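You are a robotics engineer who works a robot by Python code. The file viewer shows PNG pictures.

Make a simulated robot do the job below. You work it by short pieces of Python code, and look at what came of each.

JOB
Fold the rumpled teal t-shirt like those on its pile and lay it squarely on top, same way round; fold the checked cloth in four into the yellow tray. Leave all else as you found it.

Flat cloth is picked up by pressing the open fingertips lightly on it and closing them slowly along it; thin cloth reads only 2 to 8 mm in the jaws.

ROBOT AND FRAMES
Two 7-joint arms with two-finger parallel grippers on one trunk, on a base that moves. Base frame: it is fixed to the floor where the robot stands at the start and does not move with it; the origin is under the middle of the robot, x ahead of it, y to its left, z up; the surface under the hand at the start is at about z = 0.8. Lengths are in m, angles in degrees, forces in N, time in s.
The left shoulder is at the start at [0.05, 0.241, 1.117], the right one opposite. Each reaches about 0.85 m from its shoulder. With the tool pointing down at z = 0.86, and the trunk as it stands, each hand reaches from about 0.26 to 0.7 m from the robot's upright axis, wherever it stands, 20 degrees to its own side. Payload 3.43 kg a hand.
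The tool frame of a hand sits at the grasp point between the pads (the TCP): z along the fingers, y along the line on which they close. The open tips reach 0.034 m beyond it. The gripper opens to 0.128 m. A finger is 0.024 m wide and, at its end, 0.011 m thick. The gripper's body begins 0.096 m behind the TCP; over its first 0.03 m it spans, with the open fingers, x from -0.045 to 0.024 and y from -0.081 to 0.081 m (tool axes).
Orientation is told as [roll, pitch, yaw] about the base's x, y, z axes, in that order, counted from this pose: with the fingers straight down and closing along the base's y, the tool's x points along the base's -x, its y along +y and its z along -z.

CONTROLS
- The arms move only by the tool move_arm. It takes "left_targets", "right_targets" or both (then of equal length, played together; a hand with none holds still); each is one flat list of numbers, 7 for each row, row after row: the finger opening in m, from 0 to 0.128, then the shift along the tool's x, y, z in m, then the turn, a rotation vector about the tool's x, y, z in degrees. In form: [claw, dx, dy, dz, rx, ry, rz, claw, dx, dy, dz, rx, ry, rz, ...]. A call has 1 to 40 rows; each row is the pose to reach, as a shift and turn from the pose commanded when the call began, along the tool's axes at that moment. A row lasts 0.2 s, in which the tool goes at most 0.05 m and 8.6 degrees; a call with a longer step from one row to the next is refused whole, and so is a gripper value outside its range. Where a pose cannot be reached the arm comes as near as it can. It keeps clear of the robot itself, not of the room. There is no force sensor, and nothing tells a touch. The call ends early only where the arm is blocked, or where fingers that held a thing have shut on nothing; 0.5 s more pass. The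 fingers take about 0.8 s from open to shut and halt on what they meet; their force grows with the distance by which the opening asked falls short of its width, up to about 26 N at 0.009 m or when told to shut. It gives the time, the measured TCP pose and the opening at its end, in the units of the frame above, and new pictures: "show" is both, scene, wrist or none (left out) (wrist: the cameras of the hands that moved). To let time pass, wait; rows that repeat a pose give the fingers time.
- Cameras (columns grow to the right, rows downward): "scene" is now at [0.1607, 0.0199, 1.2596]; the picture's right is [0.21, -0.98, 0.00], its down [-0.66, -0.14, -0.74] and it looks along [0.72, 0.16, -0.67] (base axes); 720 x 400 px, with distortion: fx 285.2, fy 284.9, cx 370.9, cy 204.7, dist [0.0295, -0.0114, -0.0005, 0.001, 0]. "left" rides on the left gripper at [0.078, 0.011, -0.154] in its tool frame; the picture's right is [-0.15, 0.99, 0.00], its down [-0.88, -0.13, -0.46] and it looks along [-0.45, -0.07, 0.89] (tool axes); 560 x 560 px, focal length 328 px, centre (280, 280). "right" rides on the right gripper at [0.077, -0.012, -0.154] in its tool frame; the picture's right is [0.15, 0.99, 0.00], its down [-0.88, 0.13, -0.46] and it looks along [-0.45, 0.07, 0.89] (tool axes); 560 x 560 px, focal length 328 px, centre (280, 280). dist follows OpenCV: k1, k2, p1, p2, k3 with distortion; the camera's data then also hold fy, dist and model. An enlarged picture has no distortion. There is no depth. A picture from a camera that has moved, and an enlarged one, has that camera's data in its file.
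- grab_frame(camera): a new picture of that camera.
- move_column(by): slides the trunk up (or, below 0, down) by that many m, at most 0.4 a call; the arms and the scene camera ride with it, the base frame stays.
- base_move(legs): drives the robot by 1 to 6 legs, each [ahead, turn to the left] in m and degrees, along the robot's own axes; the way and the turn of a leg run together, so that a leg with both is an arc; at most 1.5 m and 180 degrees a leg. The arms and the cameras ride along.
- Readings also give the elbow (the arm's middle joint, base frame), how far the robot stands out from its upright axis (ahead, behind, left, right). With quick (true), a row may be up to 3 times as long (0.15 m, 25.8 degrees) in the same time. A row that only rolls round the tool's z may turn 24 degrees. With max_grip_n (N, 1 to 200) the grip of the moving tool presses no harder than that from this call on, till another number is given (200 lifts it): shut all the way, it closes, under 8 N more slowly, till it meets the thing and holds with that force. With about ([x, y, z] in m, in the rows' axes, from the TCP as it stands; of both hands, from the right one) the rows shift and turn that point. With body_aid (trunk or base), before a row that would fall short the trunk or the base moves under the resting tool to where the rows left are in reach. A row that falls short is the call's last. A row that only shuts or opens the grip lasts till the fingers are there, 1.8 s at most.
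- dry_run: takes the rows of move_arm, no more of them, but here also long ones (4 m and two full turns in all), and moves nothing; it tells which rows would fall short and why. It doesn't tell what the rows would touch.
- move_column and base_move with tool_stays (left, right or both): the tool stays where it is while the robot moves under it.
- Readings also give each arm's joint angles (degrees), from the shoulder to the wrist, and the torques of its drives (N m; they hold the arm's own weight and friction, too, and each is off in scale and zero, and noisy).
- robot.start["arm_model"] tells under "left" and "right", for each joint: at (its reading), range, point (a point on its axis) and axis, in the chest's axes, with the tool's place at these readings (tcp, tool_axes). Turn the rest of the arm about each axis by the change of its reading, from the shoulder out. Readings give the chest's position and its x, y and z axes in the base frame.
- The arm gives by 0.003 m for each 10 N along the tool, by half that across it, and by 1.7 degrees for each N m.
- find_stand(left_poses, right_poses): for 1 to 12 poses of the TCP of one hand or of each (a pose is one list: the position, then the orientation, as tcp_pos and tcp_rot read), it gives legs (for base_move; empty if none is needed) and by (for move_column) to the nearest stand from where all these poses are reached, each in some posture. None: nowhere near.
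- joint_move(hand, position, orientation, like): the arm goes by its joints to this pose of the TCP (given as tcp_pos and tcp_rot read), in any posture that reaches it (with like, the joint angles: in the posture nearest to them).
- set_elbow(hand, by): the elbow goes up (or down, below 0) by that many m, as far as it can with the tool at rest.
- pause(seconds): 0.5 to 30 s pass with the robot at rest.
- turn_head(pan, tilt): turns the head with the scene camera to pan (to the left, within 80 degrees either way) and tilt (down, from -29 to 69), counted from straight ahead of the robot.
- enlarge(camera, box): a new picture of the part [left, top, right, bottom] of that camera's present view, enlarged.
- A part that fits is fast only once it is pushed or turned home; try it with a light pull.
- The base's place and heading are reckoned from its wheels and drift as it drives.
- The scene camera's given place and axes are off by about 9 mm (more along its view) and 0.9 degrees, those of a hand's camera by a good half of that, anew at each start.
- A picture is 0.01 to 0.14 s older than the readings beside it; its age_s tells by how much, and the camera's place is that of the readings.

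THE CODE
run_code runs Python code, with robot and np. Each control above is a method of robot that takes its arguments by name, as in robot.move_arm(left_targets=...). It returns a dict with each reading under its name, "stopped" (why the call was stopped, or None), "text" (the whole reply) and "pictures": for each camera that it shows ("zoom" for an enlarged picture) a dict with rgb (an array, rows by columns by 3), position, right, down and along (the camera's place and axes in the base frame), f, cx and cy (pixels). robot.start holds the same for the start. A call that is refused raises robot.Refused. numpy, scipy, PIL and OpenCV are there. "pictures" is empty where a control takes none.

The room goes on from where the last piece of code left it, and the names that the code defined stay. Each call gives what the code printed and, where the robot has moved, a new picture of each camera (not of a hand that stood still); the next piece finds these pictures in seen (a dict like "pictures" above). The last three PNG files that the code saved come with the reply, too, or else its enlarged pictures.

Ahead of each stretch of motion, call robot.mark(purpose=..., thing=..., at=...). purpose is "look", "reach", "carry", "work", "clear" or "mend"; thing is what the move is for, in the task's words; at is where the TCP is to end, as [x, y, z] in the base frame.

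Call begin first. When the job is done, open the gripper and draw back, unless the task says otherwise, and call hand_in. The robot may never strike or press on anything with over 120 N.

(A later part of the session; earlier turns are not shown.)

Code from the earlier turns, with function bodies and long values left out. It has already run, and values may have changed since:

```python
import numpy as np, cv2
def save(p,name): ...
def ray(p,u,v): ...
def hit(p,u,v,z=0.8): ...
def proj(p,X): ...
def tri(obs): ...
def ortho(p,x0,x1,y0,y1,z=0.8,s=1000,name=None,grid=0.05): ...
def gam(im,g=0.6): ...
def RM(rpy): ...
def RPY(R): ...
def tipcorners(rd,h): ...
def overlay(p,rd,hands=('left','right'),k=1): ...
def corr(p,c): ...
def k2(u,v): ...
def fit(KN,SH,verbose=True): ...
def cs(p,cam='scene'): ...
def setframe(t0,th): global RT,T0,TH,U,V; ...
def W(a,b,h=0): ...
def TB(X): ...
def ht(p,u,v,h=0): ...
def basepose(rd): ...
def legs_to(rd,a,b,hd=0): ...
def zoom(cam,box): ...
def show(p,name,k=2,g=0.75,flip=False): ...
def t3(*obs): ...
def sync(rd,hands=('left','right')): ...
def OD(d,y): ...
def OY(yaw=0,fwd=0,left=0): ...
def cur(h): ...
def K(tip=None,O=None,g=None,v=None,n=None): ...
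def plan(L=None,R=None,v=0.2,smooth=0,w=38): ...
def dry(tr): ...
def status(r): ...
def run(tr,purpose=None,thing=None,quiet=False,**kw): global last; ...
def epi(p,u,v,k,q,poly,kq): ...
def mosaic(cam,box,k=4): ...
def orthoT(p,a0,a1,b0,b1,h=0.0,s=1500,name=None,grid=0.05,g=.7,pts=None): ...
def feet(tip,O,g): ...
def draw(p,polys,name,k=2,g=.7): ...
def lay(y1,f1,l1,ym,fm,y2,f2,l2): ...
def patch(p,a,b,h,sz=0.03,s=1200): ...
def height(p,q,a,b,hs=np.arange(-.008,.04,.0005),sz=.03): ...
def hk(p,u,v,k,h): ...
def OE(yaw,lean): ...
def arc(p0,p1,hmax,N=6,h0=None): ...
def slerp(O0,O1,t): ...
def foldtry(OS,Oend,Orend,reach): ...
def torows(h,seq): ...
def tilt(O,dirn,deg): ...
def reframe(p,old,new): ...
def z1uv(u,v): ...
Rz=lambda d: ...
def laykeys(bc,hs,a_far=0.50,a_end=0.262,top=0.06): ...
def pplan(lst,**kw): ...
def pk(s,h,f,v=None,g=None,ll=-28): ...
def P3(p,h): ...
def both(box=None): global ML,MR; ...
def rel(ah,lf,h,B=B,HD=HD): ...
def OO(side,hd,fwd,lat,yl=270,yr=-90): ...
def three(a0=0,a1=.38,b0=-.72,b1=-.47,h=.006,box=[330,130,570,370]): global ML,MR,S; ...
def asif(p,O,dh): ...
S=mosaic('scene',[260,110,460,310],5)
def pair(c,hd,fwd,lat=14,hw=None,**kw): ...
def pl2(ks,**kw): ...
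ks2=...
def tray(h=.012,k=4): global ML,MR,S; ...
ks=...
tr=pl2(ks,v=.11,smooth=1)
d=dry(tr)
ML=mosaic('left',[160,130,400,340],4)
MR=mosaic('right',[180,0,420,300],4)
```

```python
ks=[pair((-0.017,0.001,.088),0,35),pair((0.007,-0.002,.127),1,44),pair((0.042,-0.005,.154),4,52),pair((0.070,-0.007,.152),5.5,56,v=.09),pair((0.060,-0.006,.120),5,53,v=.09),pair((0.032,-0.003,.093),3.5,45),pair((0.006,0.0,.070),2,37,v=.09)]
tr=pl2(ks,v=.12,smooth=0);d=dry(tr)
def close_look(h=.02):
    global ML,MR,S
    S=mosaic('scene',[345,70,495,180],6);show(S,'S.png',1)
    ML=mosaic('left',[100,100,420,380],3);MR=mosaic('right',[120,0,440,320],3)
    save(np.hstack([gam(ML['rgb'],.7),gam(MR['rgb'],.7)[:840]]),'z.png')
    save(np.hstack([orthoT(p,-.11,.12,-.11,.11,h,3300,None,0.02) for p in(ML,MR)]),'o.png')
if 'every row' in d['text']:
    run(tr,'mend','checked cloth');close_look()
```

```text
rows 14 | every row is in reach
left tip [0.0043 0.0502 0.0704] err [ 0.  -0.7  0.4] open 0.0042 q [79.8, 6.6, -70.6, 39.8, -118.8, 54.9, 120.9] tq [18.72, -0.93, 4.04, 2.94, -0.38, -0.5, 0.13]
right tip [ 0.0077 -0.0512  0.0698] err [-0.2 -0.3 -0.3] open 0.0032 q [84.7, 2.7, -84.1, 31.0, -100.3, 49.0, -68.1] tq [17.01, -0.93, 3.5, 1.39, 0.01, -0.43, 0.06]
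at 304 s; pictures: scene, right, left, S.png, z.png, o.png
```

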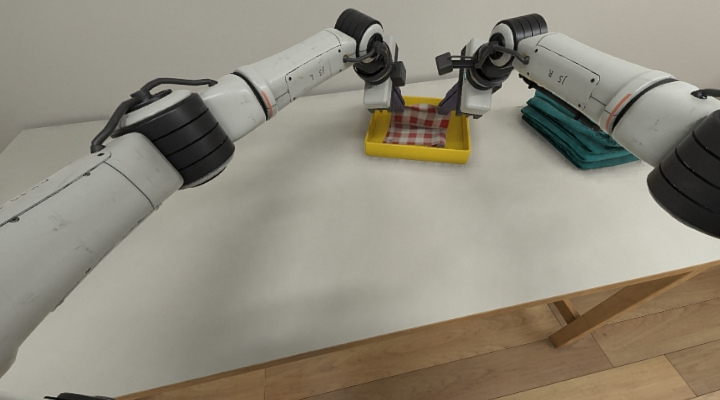

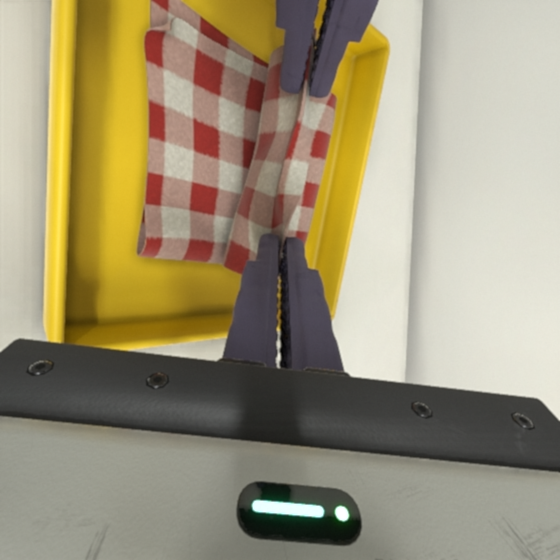

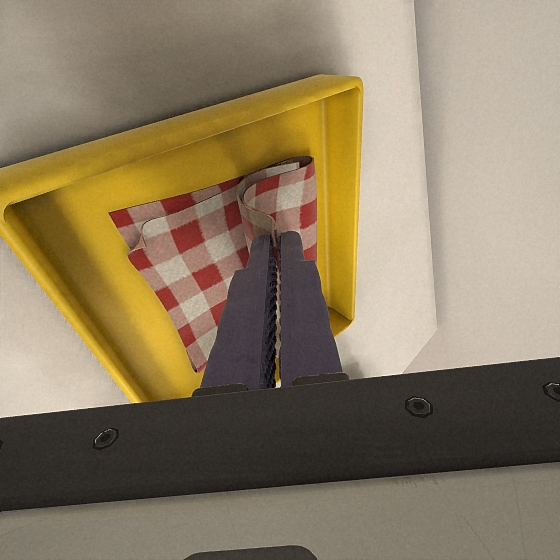

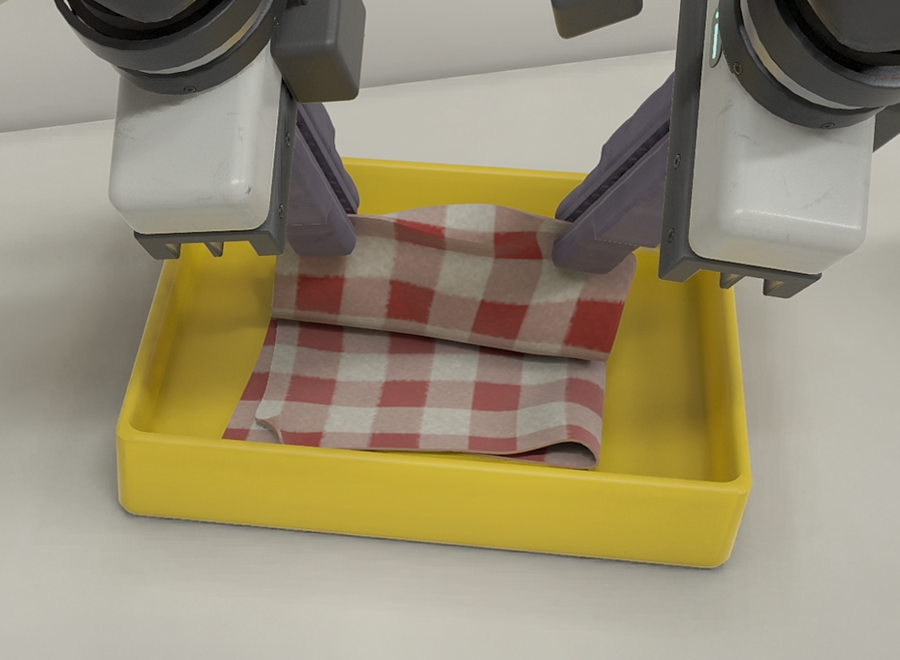

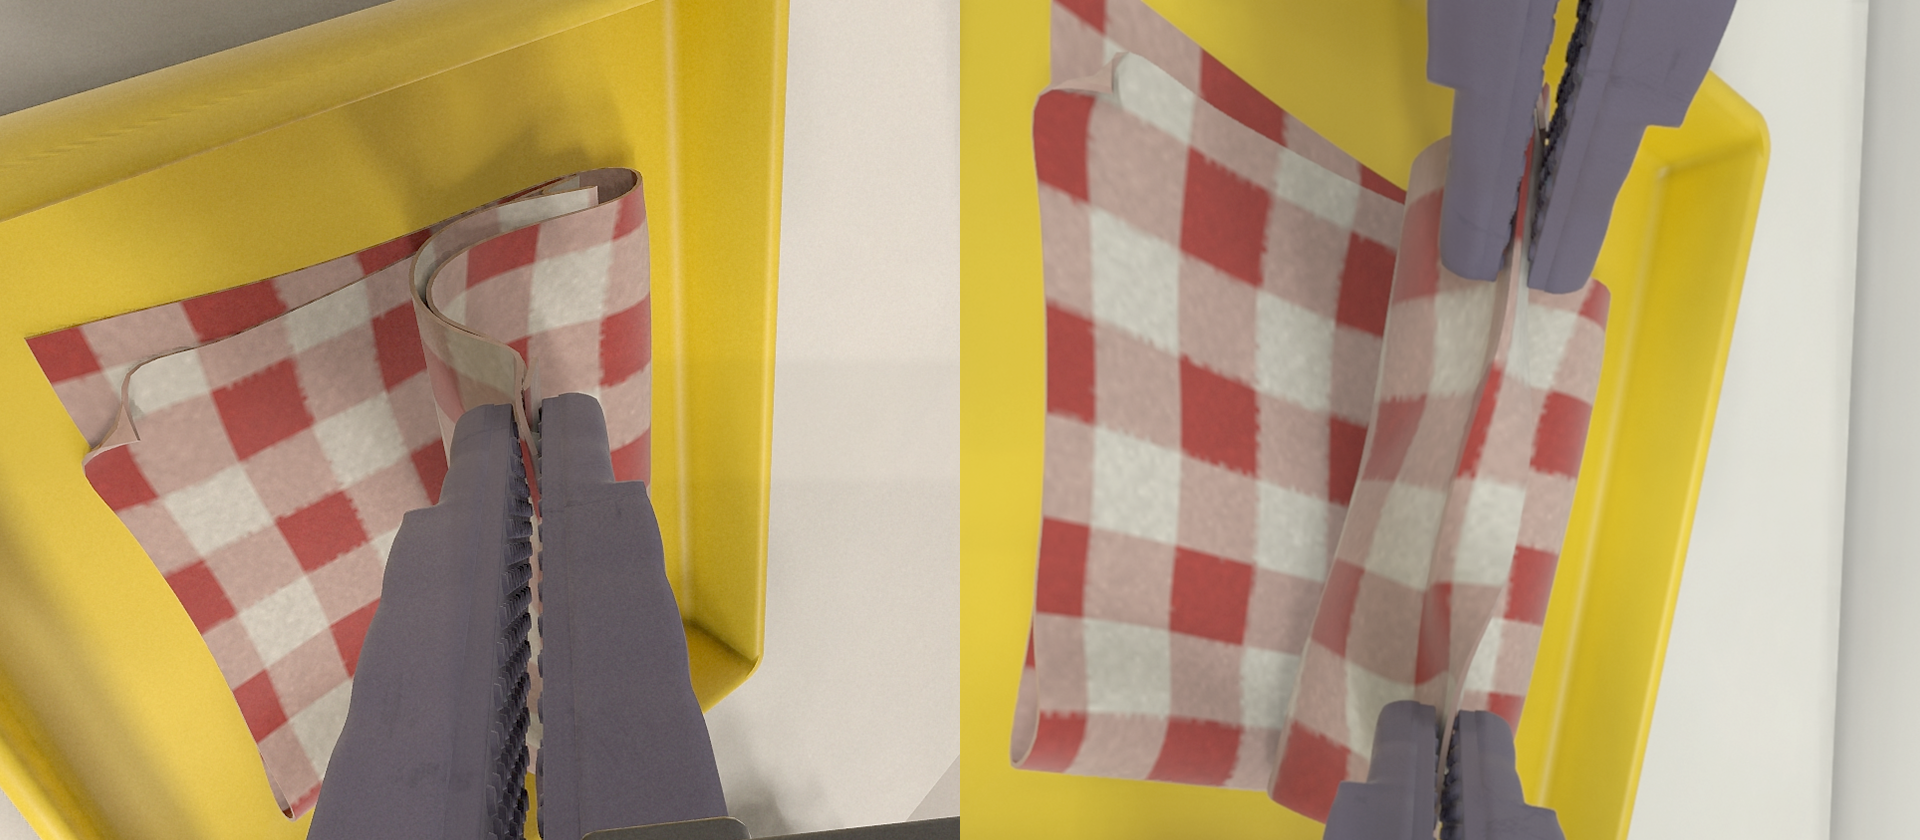

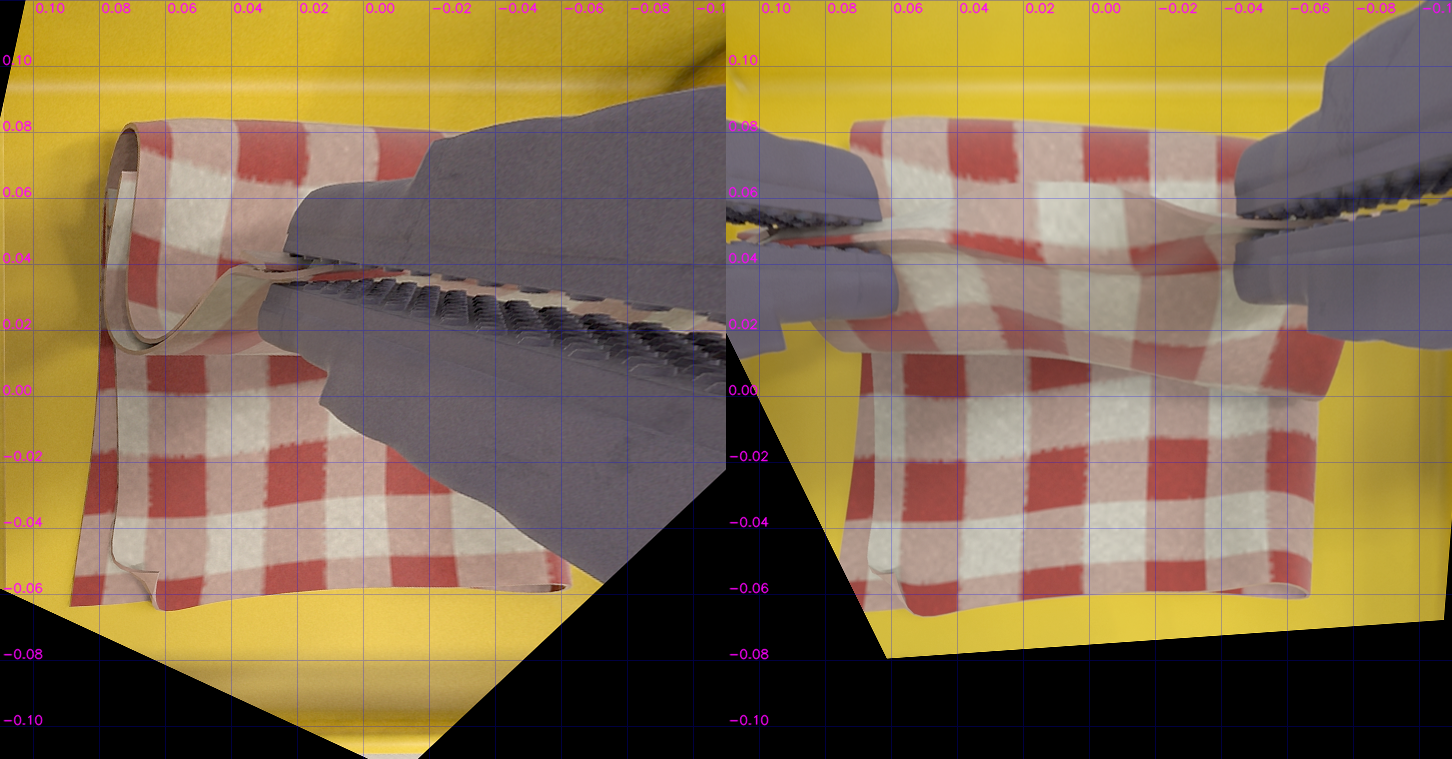

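```python
ks=[pair((-0.013,0.002,.056),1,32),pair((-0.029,0.003,.041),0,27),pair((-0.037,0.004,.028),-0.5,24,v=.06)]
tr=pl2(ks,v=.08,smooth=0);d=dry(tr)
if 'every row' in d['text']:
    run(tr,'work','checked cloth');close_look(.018)
```

```text
rows 6 | every row is in reach
left tip [-0.0368  0.0543  0.0282] err [-0.2 -0.6  0.2] open 0.0042 q [79.5, 3.3, -67.9, 30.5, -110.2, 64.1, 111.1] tq [18.49, -0.66, 3.3, 3.13, -0.06, -0.26, 0.1]
right tip [-0.038  -0.047   0.0276] err [-0.6  0.2 -0.3] open 0.0032 q [83.8, -1.8, -83.2, 23.9, -96.0, 59.8, -68.1] tq [16.53, -0.97, 2.52, 1.81, -0.1, -0.49, 0.15]
at 305 s; pictures: scene, right, left, S.png, z.png, o.png
```

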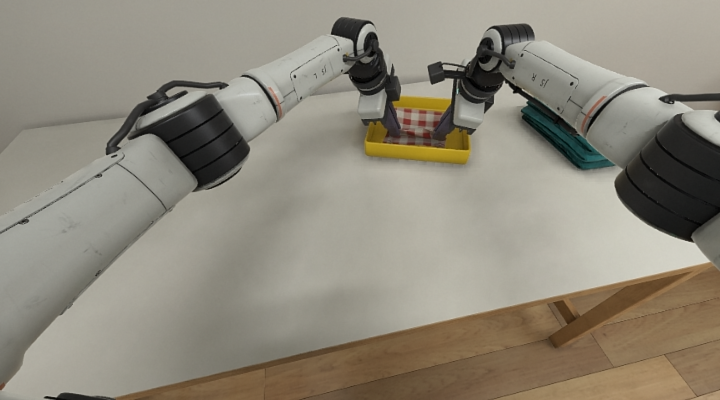

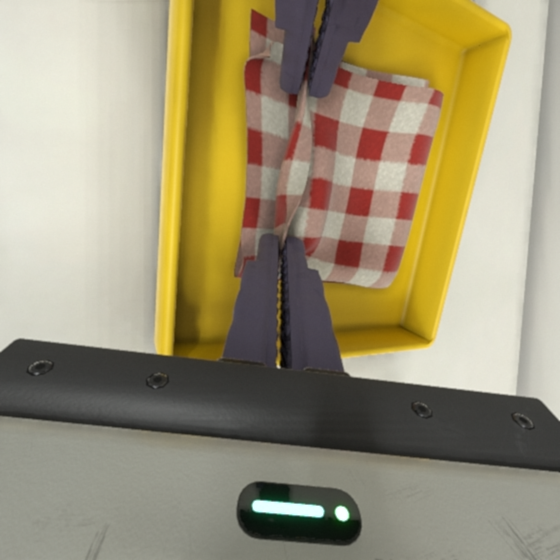

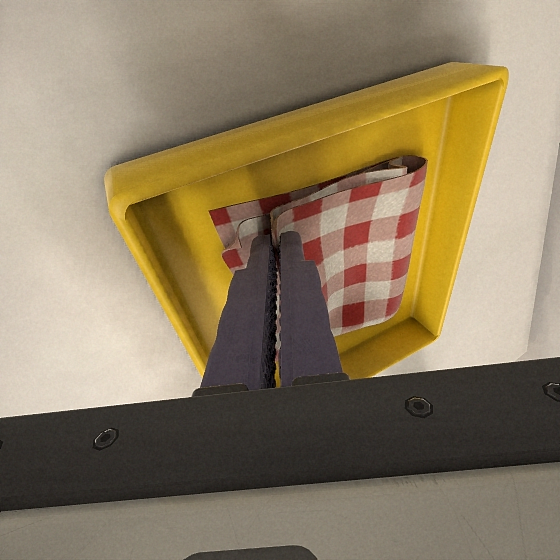

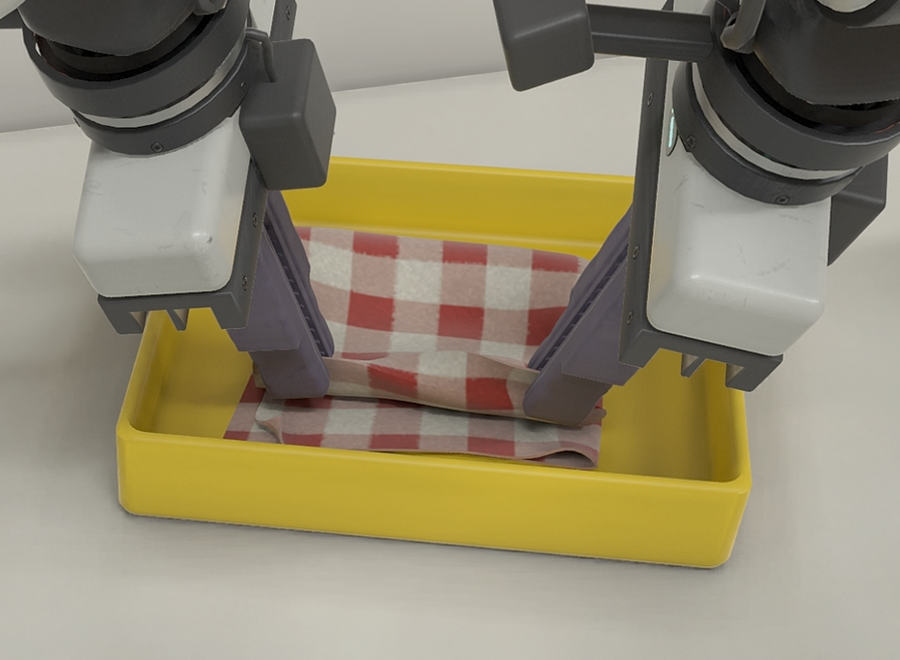

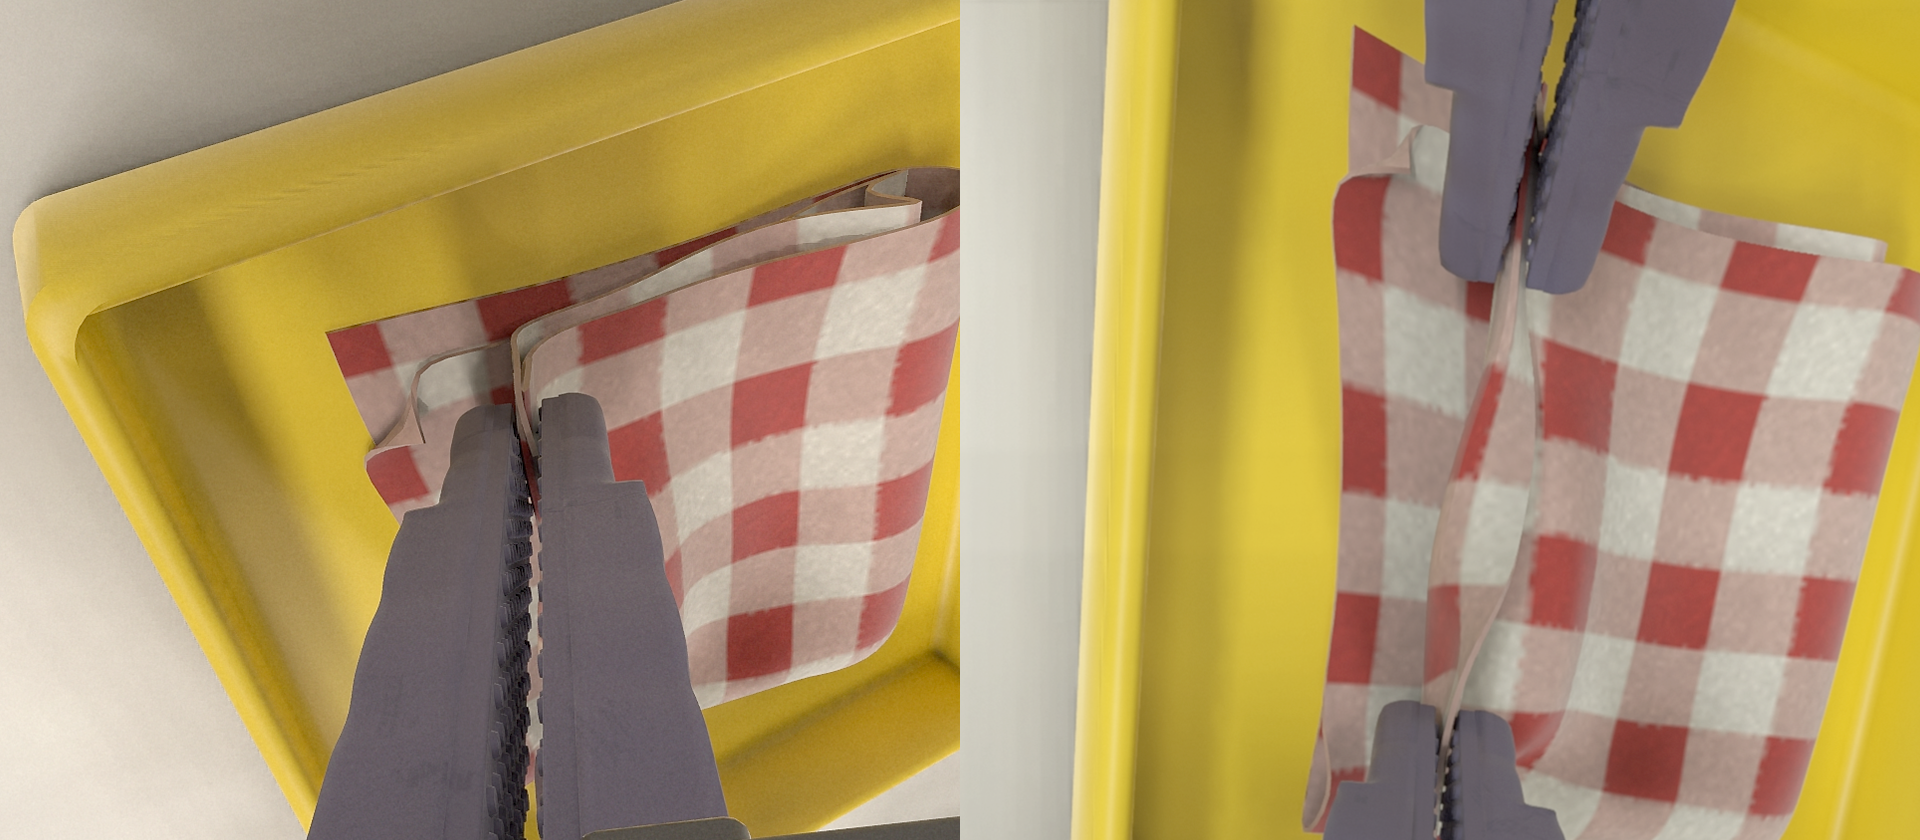

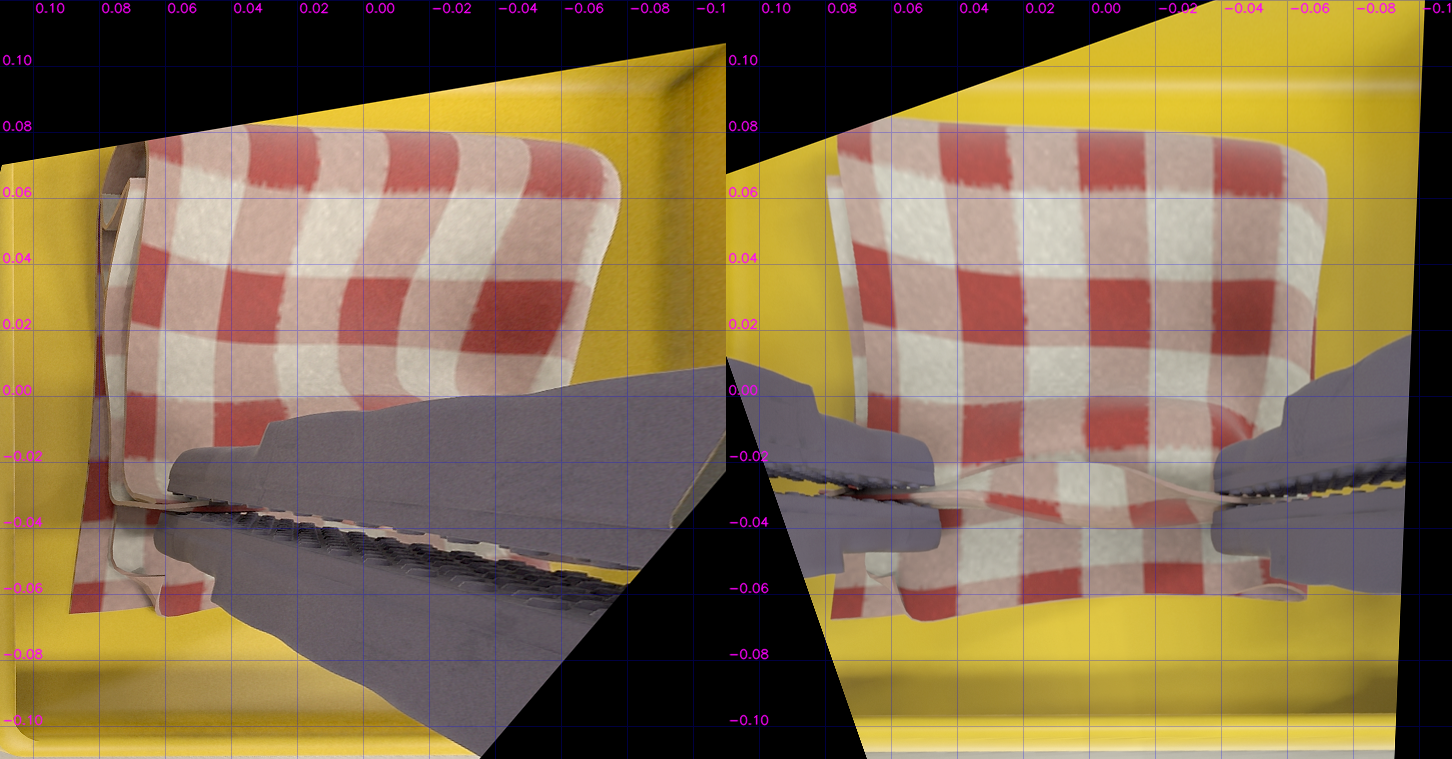

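```python
ks=[pair((-0.037,0.004,.028),-0.5,24,g=0.018,n=2),pair((-0.037,0.004,.028),-0.5,24,n=2),pair((-0.052,0.004,.030),-0.5,22,v=.04),pair((-0.066,0.004,.033),-0.5,20,v=.04),pair((-0.074,0.004,.075),-0.5,20,v=.1)]
tr=pl2(ks,v=.08,smooth=0);d=dry(tr)
def close_look(h=.02):
    global ML,MR,S
    S=mosaic('scene',[345,70,495,180],6);show(S,'S.png',1)
    ML=mosaic('left',[180,60,500,340],3);MR=mosaic('right',[200,20,520,300],3)
    save(np.hstack([gam(ML['rgb'],.7),gam(MR['rgb'],.7)[:840]]),'z.png')
    save(np.hstack([orthoT(p,-.11,.12,-.11,.11,h,3300,None,0.02) for p in(ML,MR)]),'o.png')
if 'every row' in d['text']:
    run(tr,'clear','checked cloth');close_look(.018)
```

```text
rows 11 | every row is in reach
left tip [-0.0738  0.0549  0.0751] err [-0.3 -0.2  0.1] open 0.0185 q [82.0, 9.9, -68.0, 46.1, -109.1, 74.9, 120.6] tq [18.43, -1.18, 4.78, 3.01, 0.03, -0.49, 0.08]
right tip [-0.0748 -0.0476  0.0752] err [-0.5 -0.4  0.2] open 0.0185 q [88.2, 7.0, -83.7, 42.9, -95.8, 68.5, -56.7] tq [16.22, -1.45, 3.96, 1.11, 0.09, -0.46, 0.04]
at 314 s; pictures: scene, right, left, S.png, z.png, o.png
```

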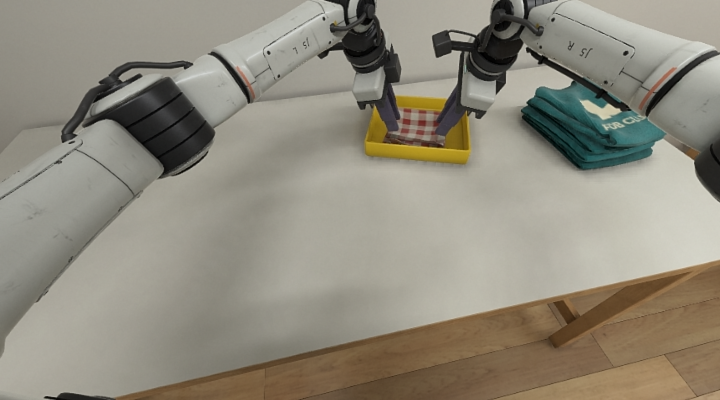

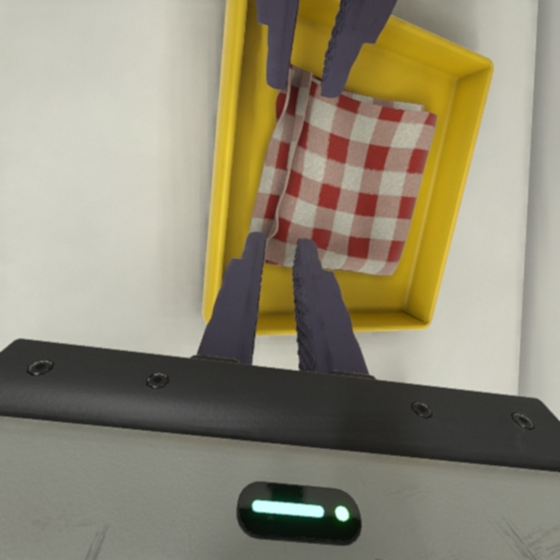

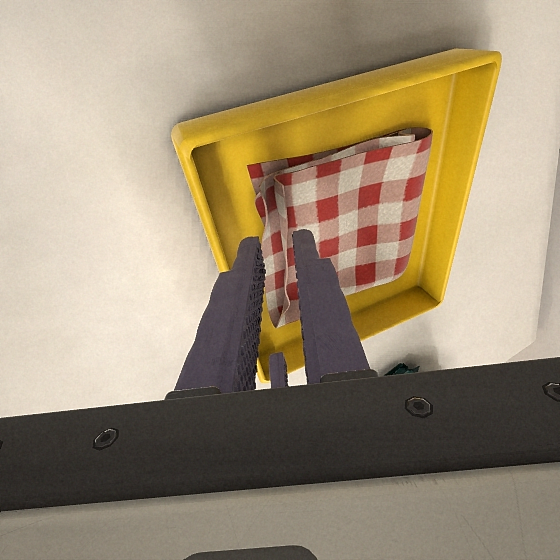

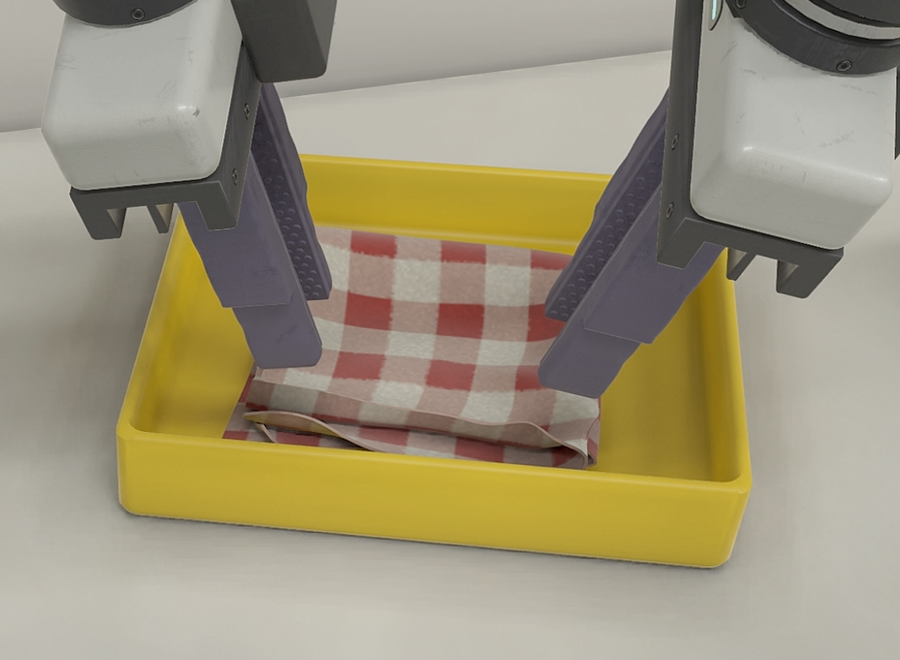

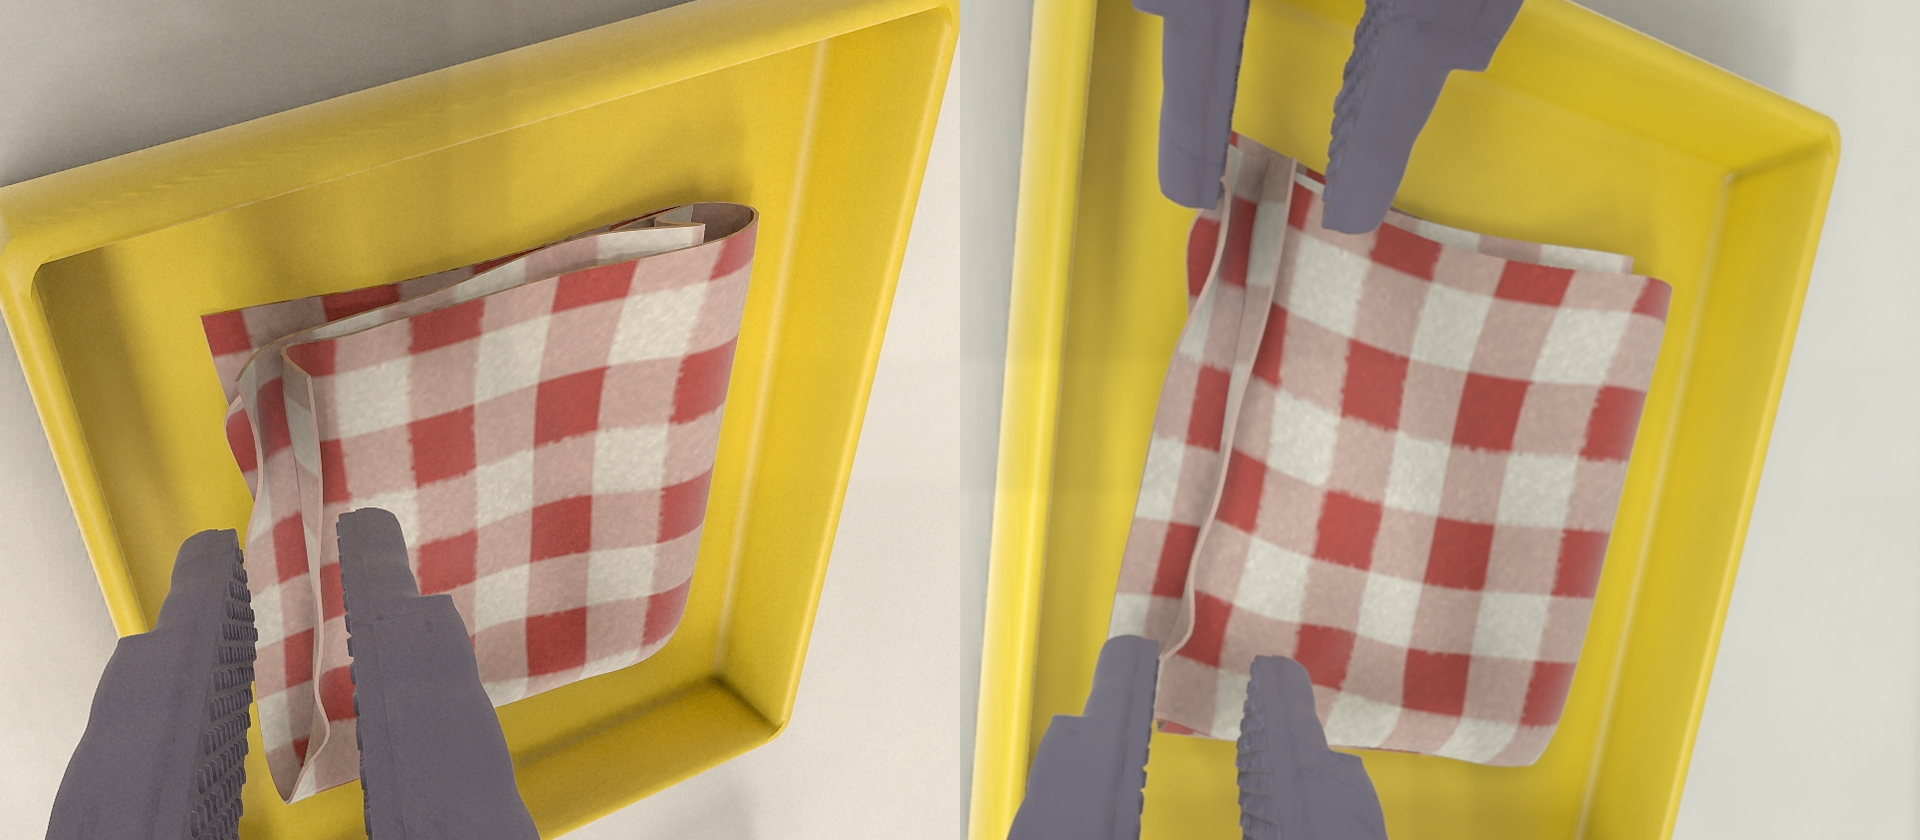

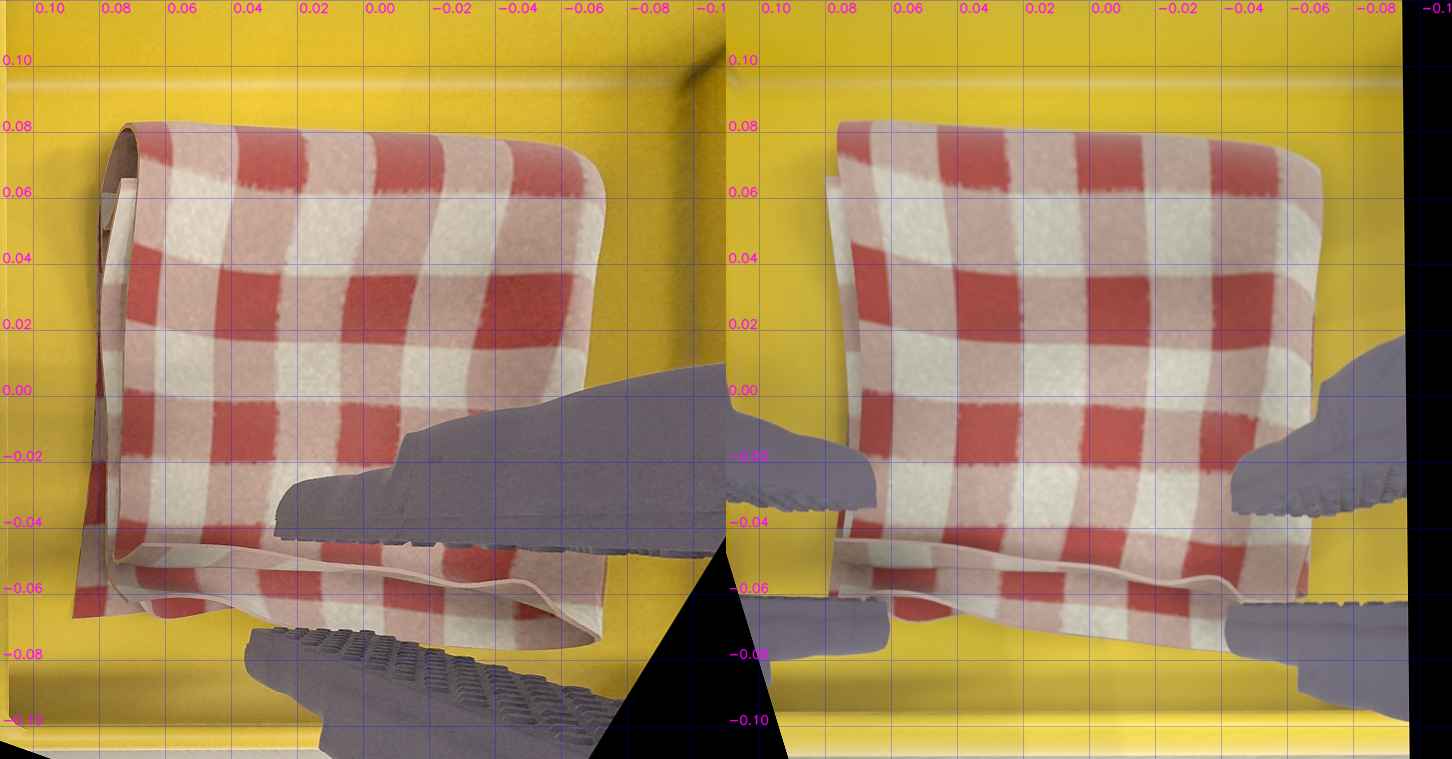

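```python
for a,b in[(-0.025,0.05),(-0.02,0.03),(-0.005,0.0),(0.02,0.04),(0.02,-0.04),(0.06,0.0),(0.06,-0.045)]:
    try: print(a,b,height(ML,MR,a,b))
    except Exception as e: print(e)
print('lip left end',t3((ML,311,377,1),(MR,1293-960,160,1)),'lip right kink',t3((ML,328,733,1),(MR,1192-960,637,1)),'fold top',t3((ML,757,213,1),(MR,1668-960,282,1)))
```

```text
-0.025 0.05 (0.0125, 0.95)
-0.02 0.03 (0.0115, 0.81)
-0.005 0.0 (0.0115, 0.98)
0.02 0.04 (0.012, 0.95)
0.02 -0.04 (0.015, 0.79)
0.06 0.0 (0.026, 0.94)
0.06 -0.045 (0.0265, 0.92)
lip left end (array([-0.0488,  0.0723,  0.0298]), np.float64(0.0004)) lip right kink (array([-0.0584, -0.0394,  0.027 ]), np.float64(0.0004)) fold top (array([0.0764, 0.0744, 0.0236]), np.float64(0.0004))
at 314 s; pictures: none, as the robot has not moved
```

```python
def low(side,x,y,h,fwd,g=0.018,**kw):
    O=OO(side,0,fwd,13,270);F=np.vstack(feet(np.zeros(3),O,g));c=F[np.argmin(F[:,2])]
    return K(np.array([x-c[0],y,h-c[2]]),O,**kw)
L=[low('left',-0.034,0.052,.036,29),low('left',-0.036,0.052,.018,29,v=.06),low('left',-0.060,0.052,.016,25,v=.04),low('left',-0.063,0.052,.0115,24,v=.03),K(n=2),low('left',-0.068,0.054,.065,21,v=.1)]
R=[low('right',-0.042,-0.040,.036,29),low('right',-0.044,-0.040,.020,29,v=.06),low('right',-0.065,-0.040,.0175,25,v=.04),low('right',-0.068,-0.040,.012,24,v=.03),K(n=2),low('right',-0.072,-0.044,.065,21,v=.1)]
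print([np.round(k['tip'],4) for k in L if k['tip'] is not None])
tr=plan(L,R,v=.1);d=dry(tr)
if 'every row' in d['text']:
    run(tr,'work','checked cloth');close_look(.014)
```

```text
[array([-0.0178,  0.052 ,  0.0481]), array([-0.0198,  0.052 ,  0.0301]), array([-0.043 ,  0.052 ,  0.0269]), array([-0.0458,  0.052 ,  0.0221]), array([-0.0503,  0.054 ,  0.0747])]
rows 16 | every row is in reach
left tip [-0.05    0.0541  0.0745] err [ 0.3  0.2 -0.3] open 0.0185 q [84.1, 4.1, -68.0, 33.4, -108.8, 72.0, 114.6] tq [18.73, -1.47, 3.8, 3.01, -0.07, -0.5, 0.12]
right tip [-0.0542 -0.0444  0.0746] err [ 0.1 -0.3 -0.1] open 0.0185 q [88.6, 0.0, -83.0, 29.1, -95.0, 67.7, -64.2] tq [16.77, -1.66, 3.3, 1.8, 0.13, -0.48, 0.05]
at 317 s; pictures: scene, right, left, S.png, z.png, o.png
```

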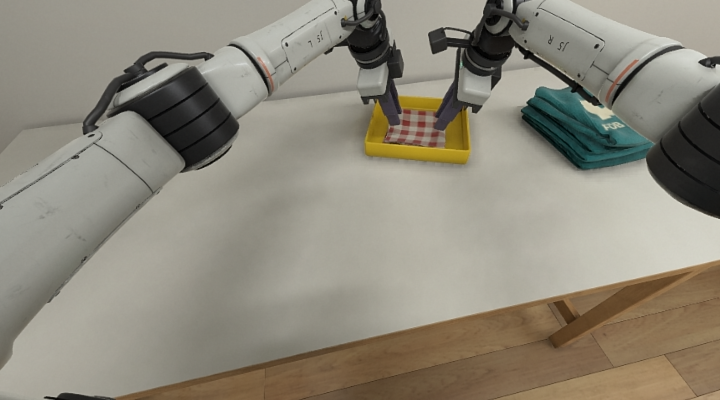

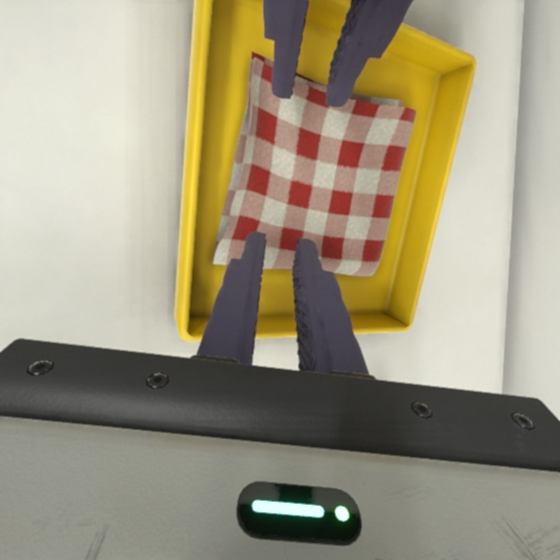

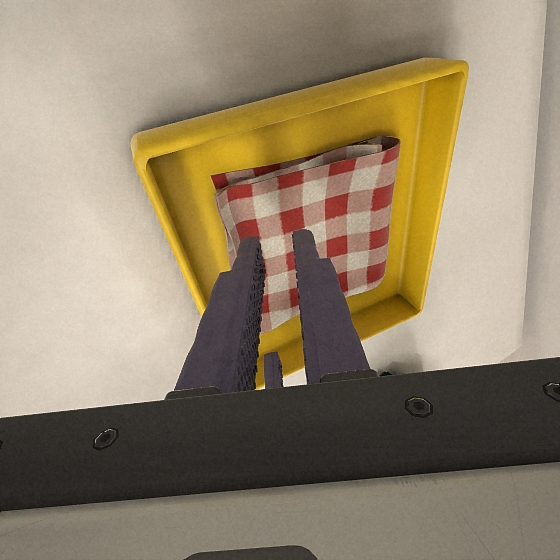

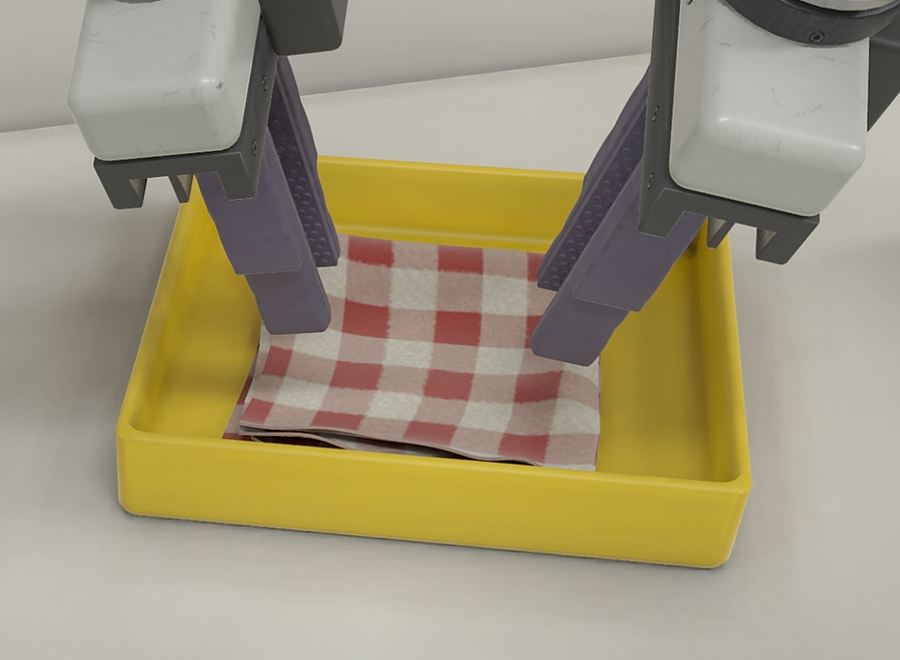

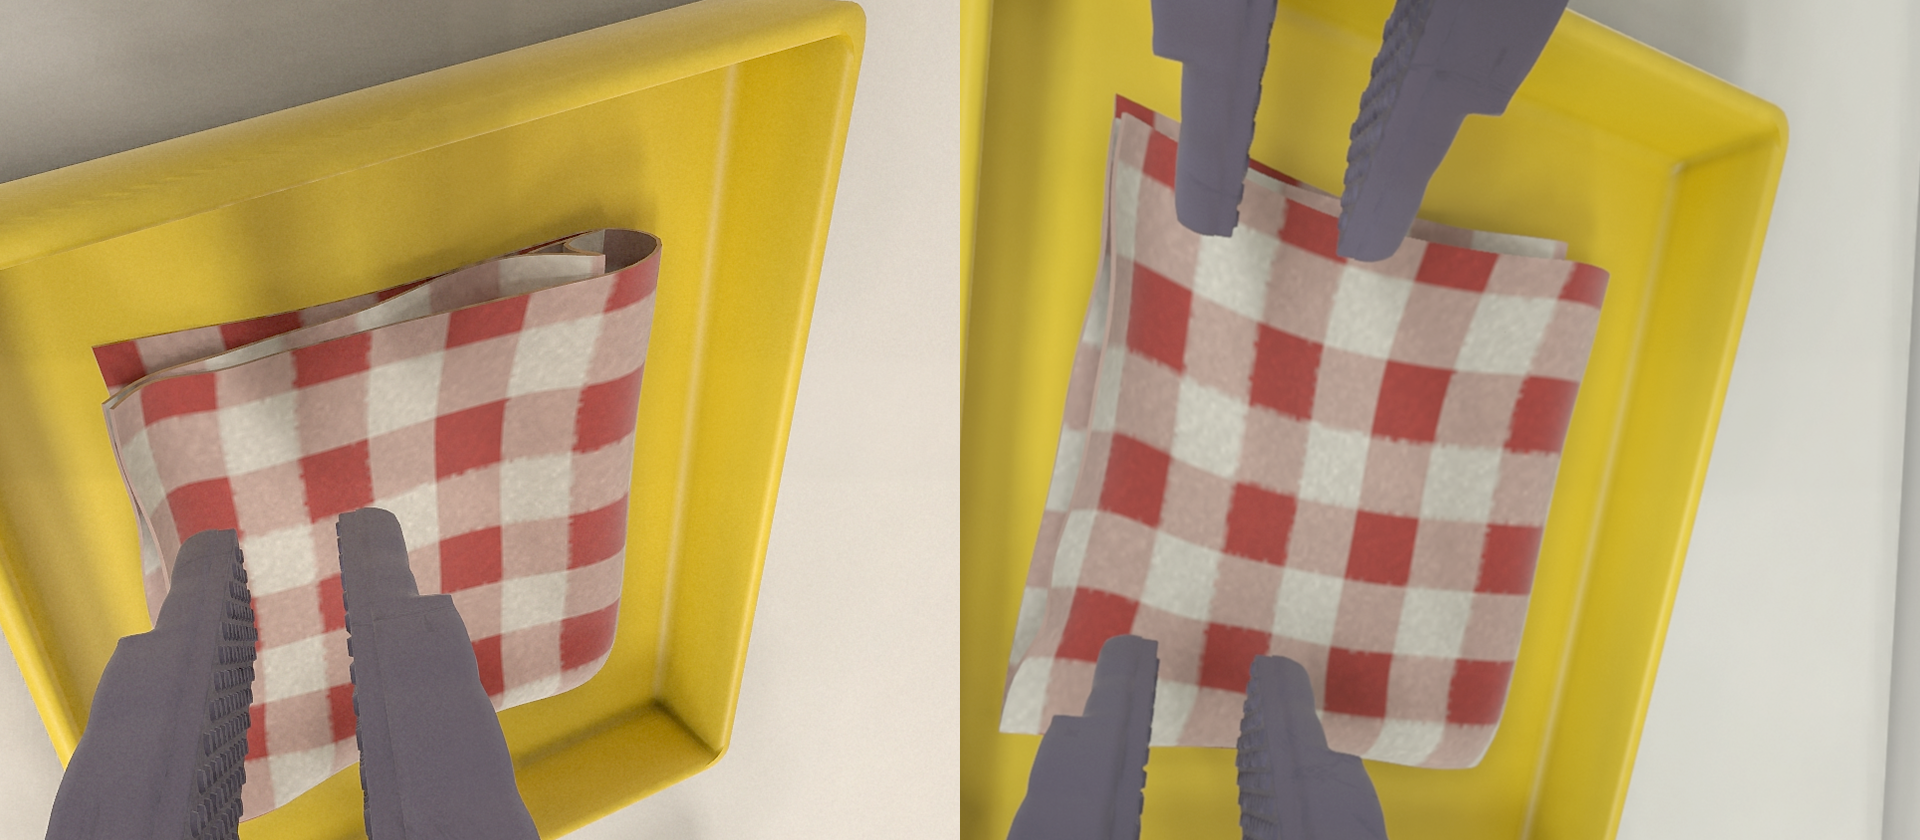

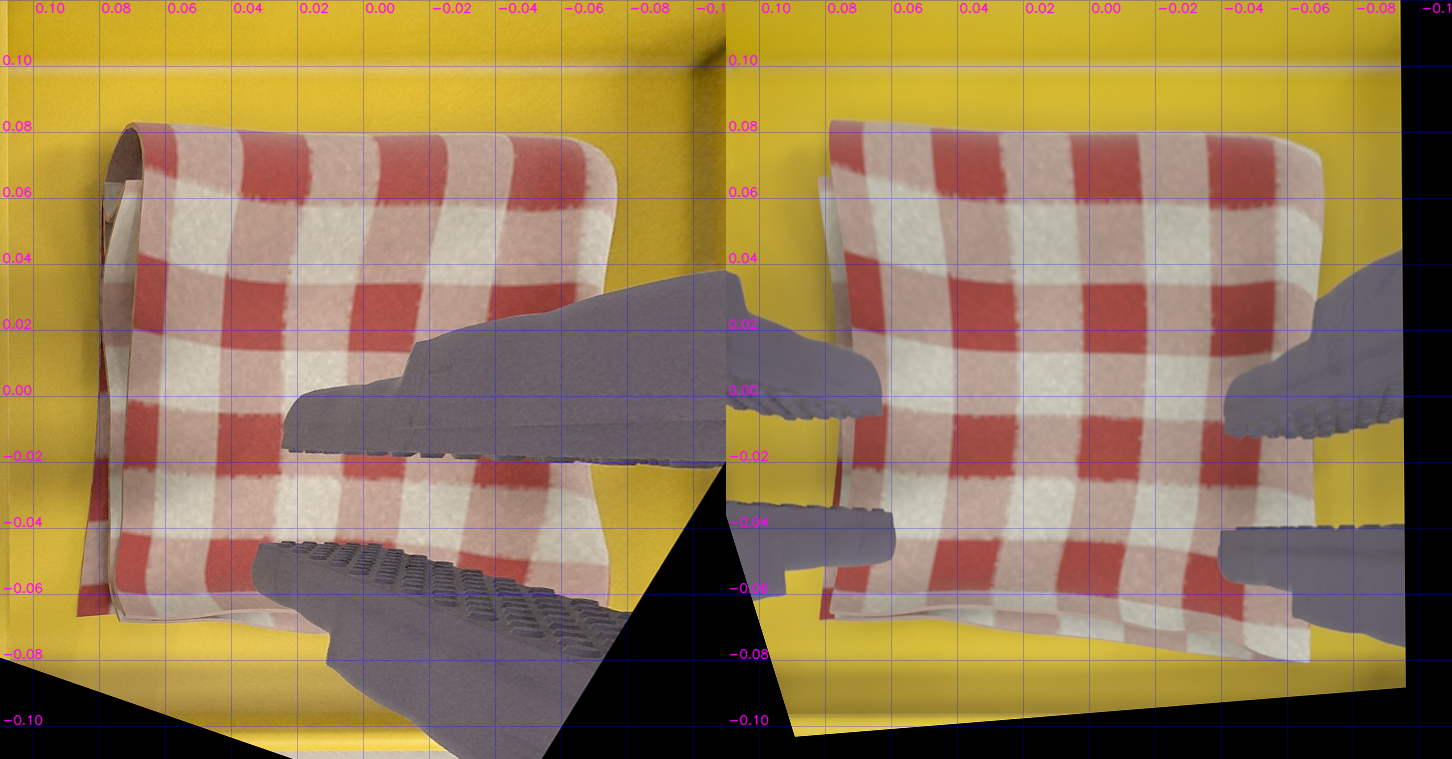

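```python
L=[K((-0.10,0.075,.14),OO('left',0,18,11,265),.05),K((-0.27,0.19,.20),OO('left',0,5,4,250),.09)]
R=[K((-0.10,-0.065,.14),OO('right',0,18,11,yr=-85),.05),K((-0.27,-0.17,.20),OO('right',0,5,4,yr=-70),.09)]
tr=plan(L,R,v=.2,smooth=1);d=dry(tr)
if 'every row' in d['text']:
    run(tr,'clear','checked cloth')
    S=mosaic('scene',[340,40,700,200],5);show(S,'S.png',1)
```

```text
rows 9 | every row is in reach
left tip [-0.2702  0.1904  0.1997] err [-0.3  0.4 -0.3] open 0.0905 q [100.4, 40.4, -77.2, 89.6, -83.3, 103.2, 121.4] tq [14.33, -1.87, 6.09, 0.33, -0.01, -0.03, 0.13]
right tip [-0.2698 -0.1705  0.2005] err [ 0.2 -0.5  0.5] open 0.0897 q [102.4, 35.0, -80.0, 87.6, -81.9, 101.1, -56.0] tq [12.92, -1.76, 5.47, 0.19, 0.13, 0.08, 0.17]
at 319 s; pictures: scene, right, left, S.png
```

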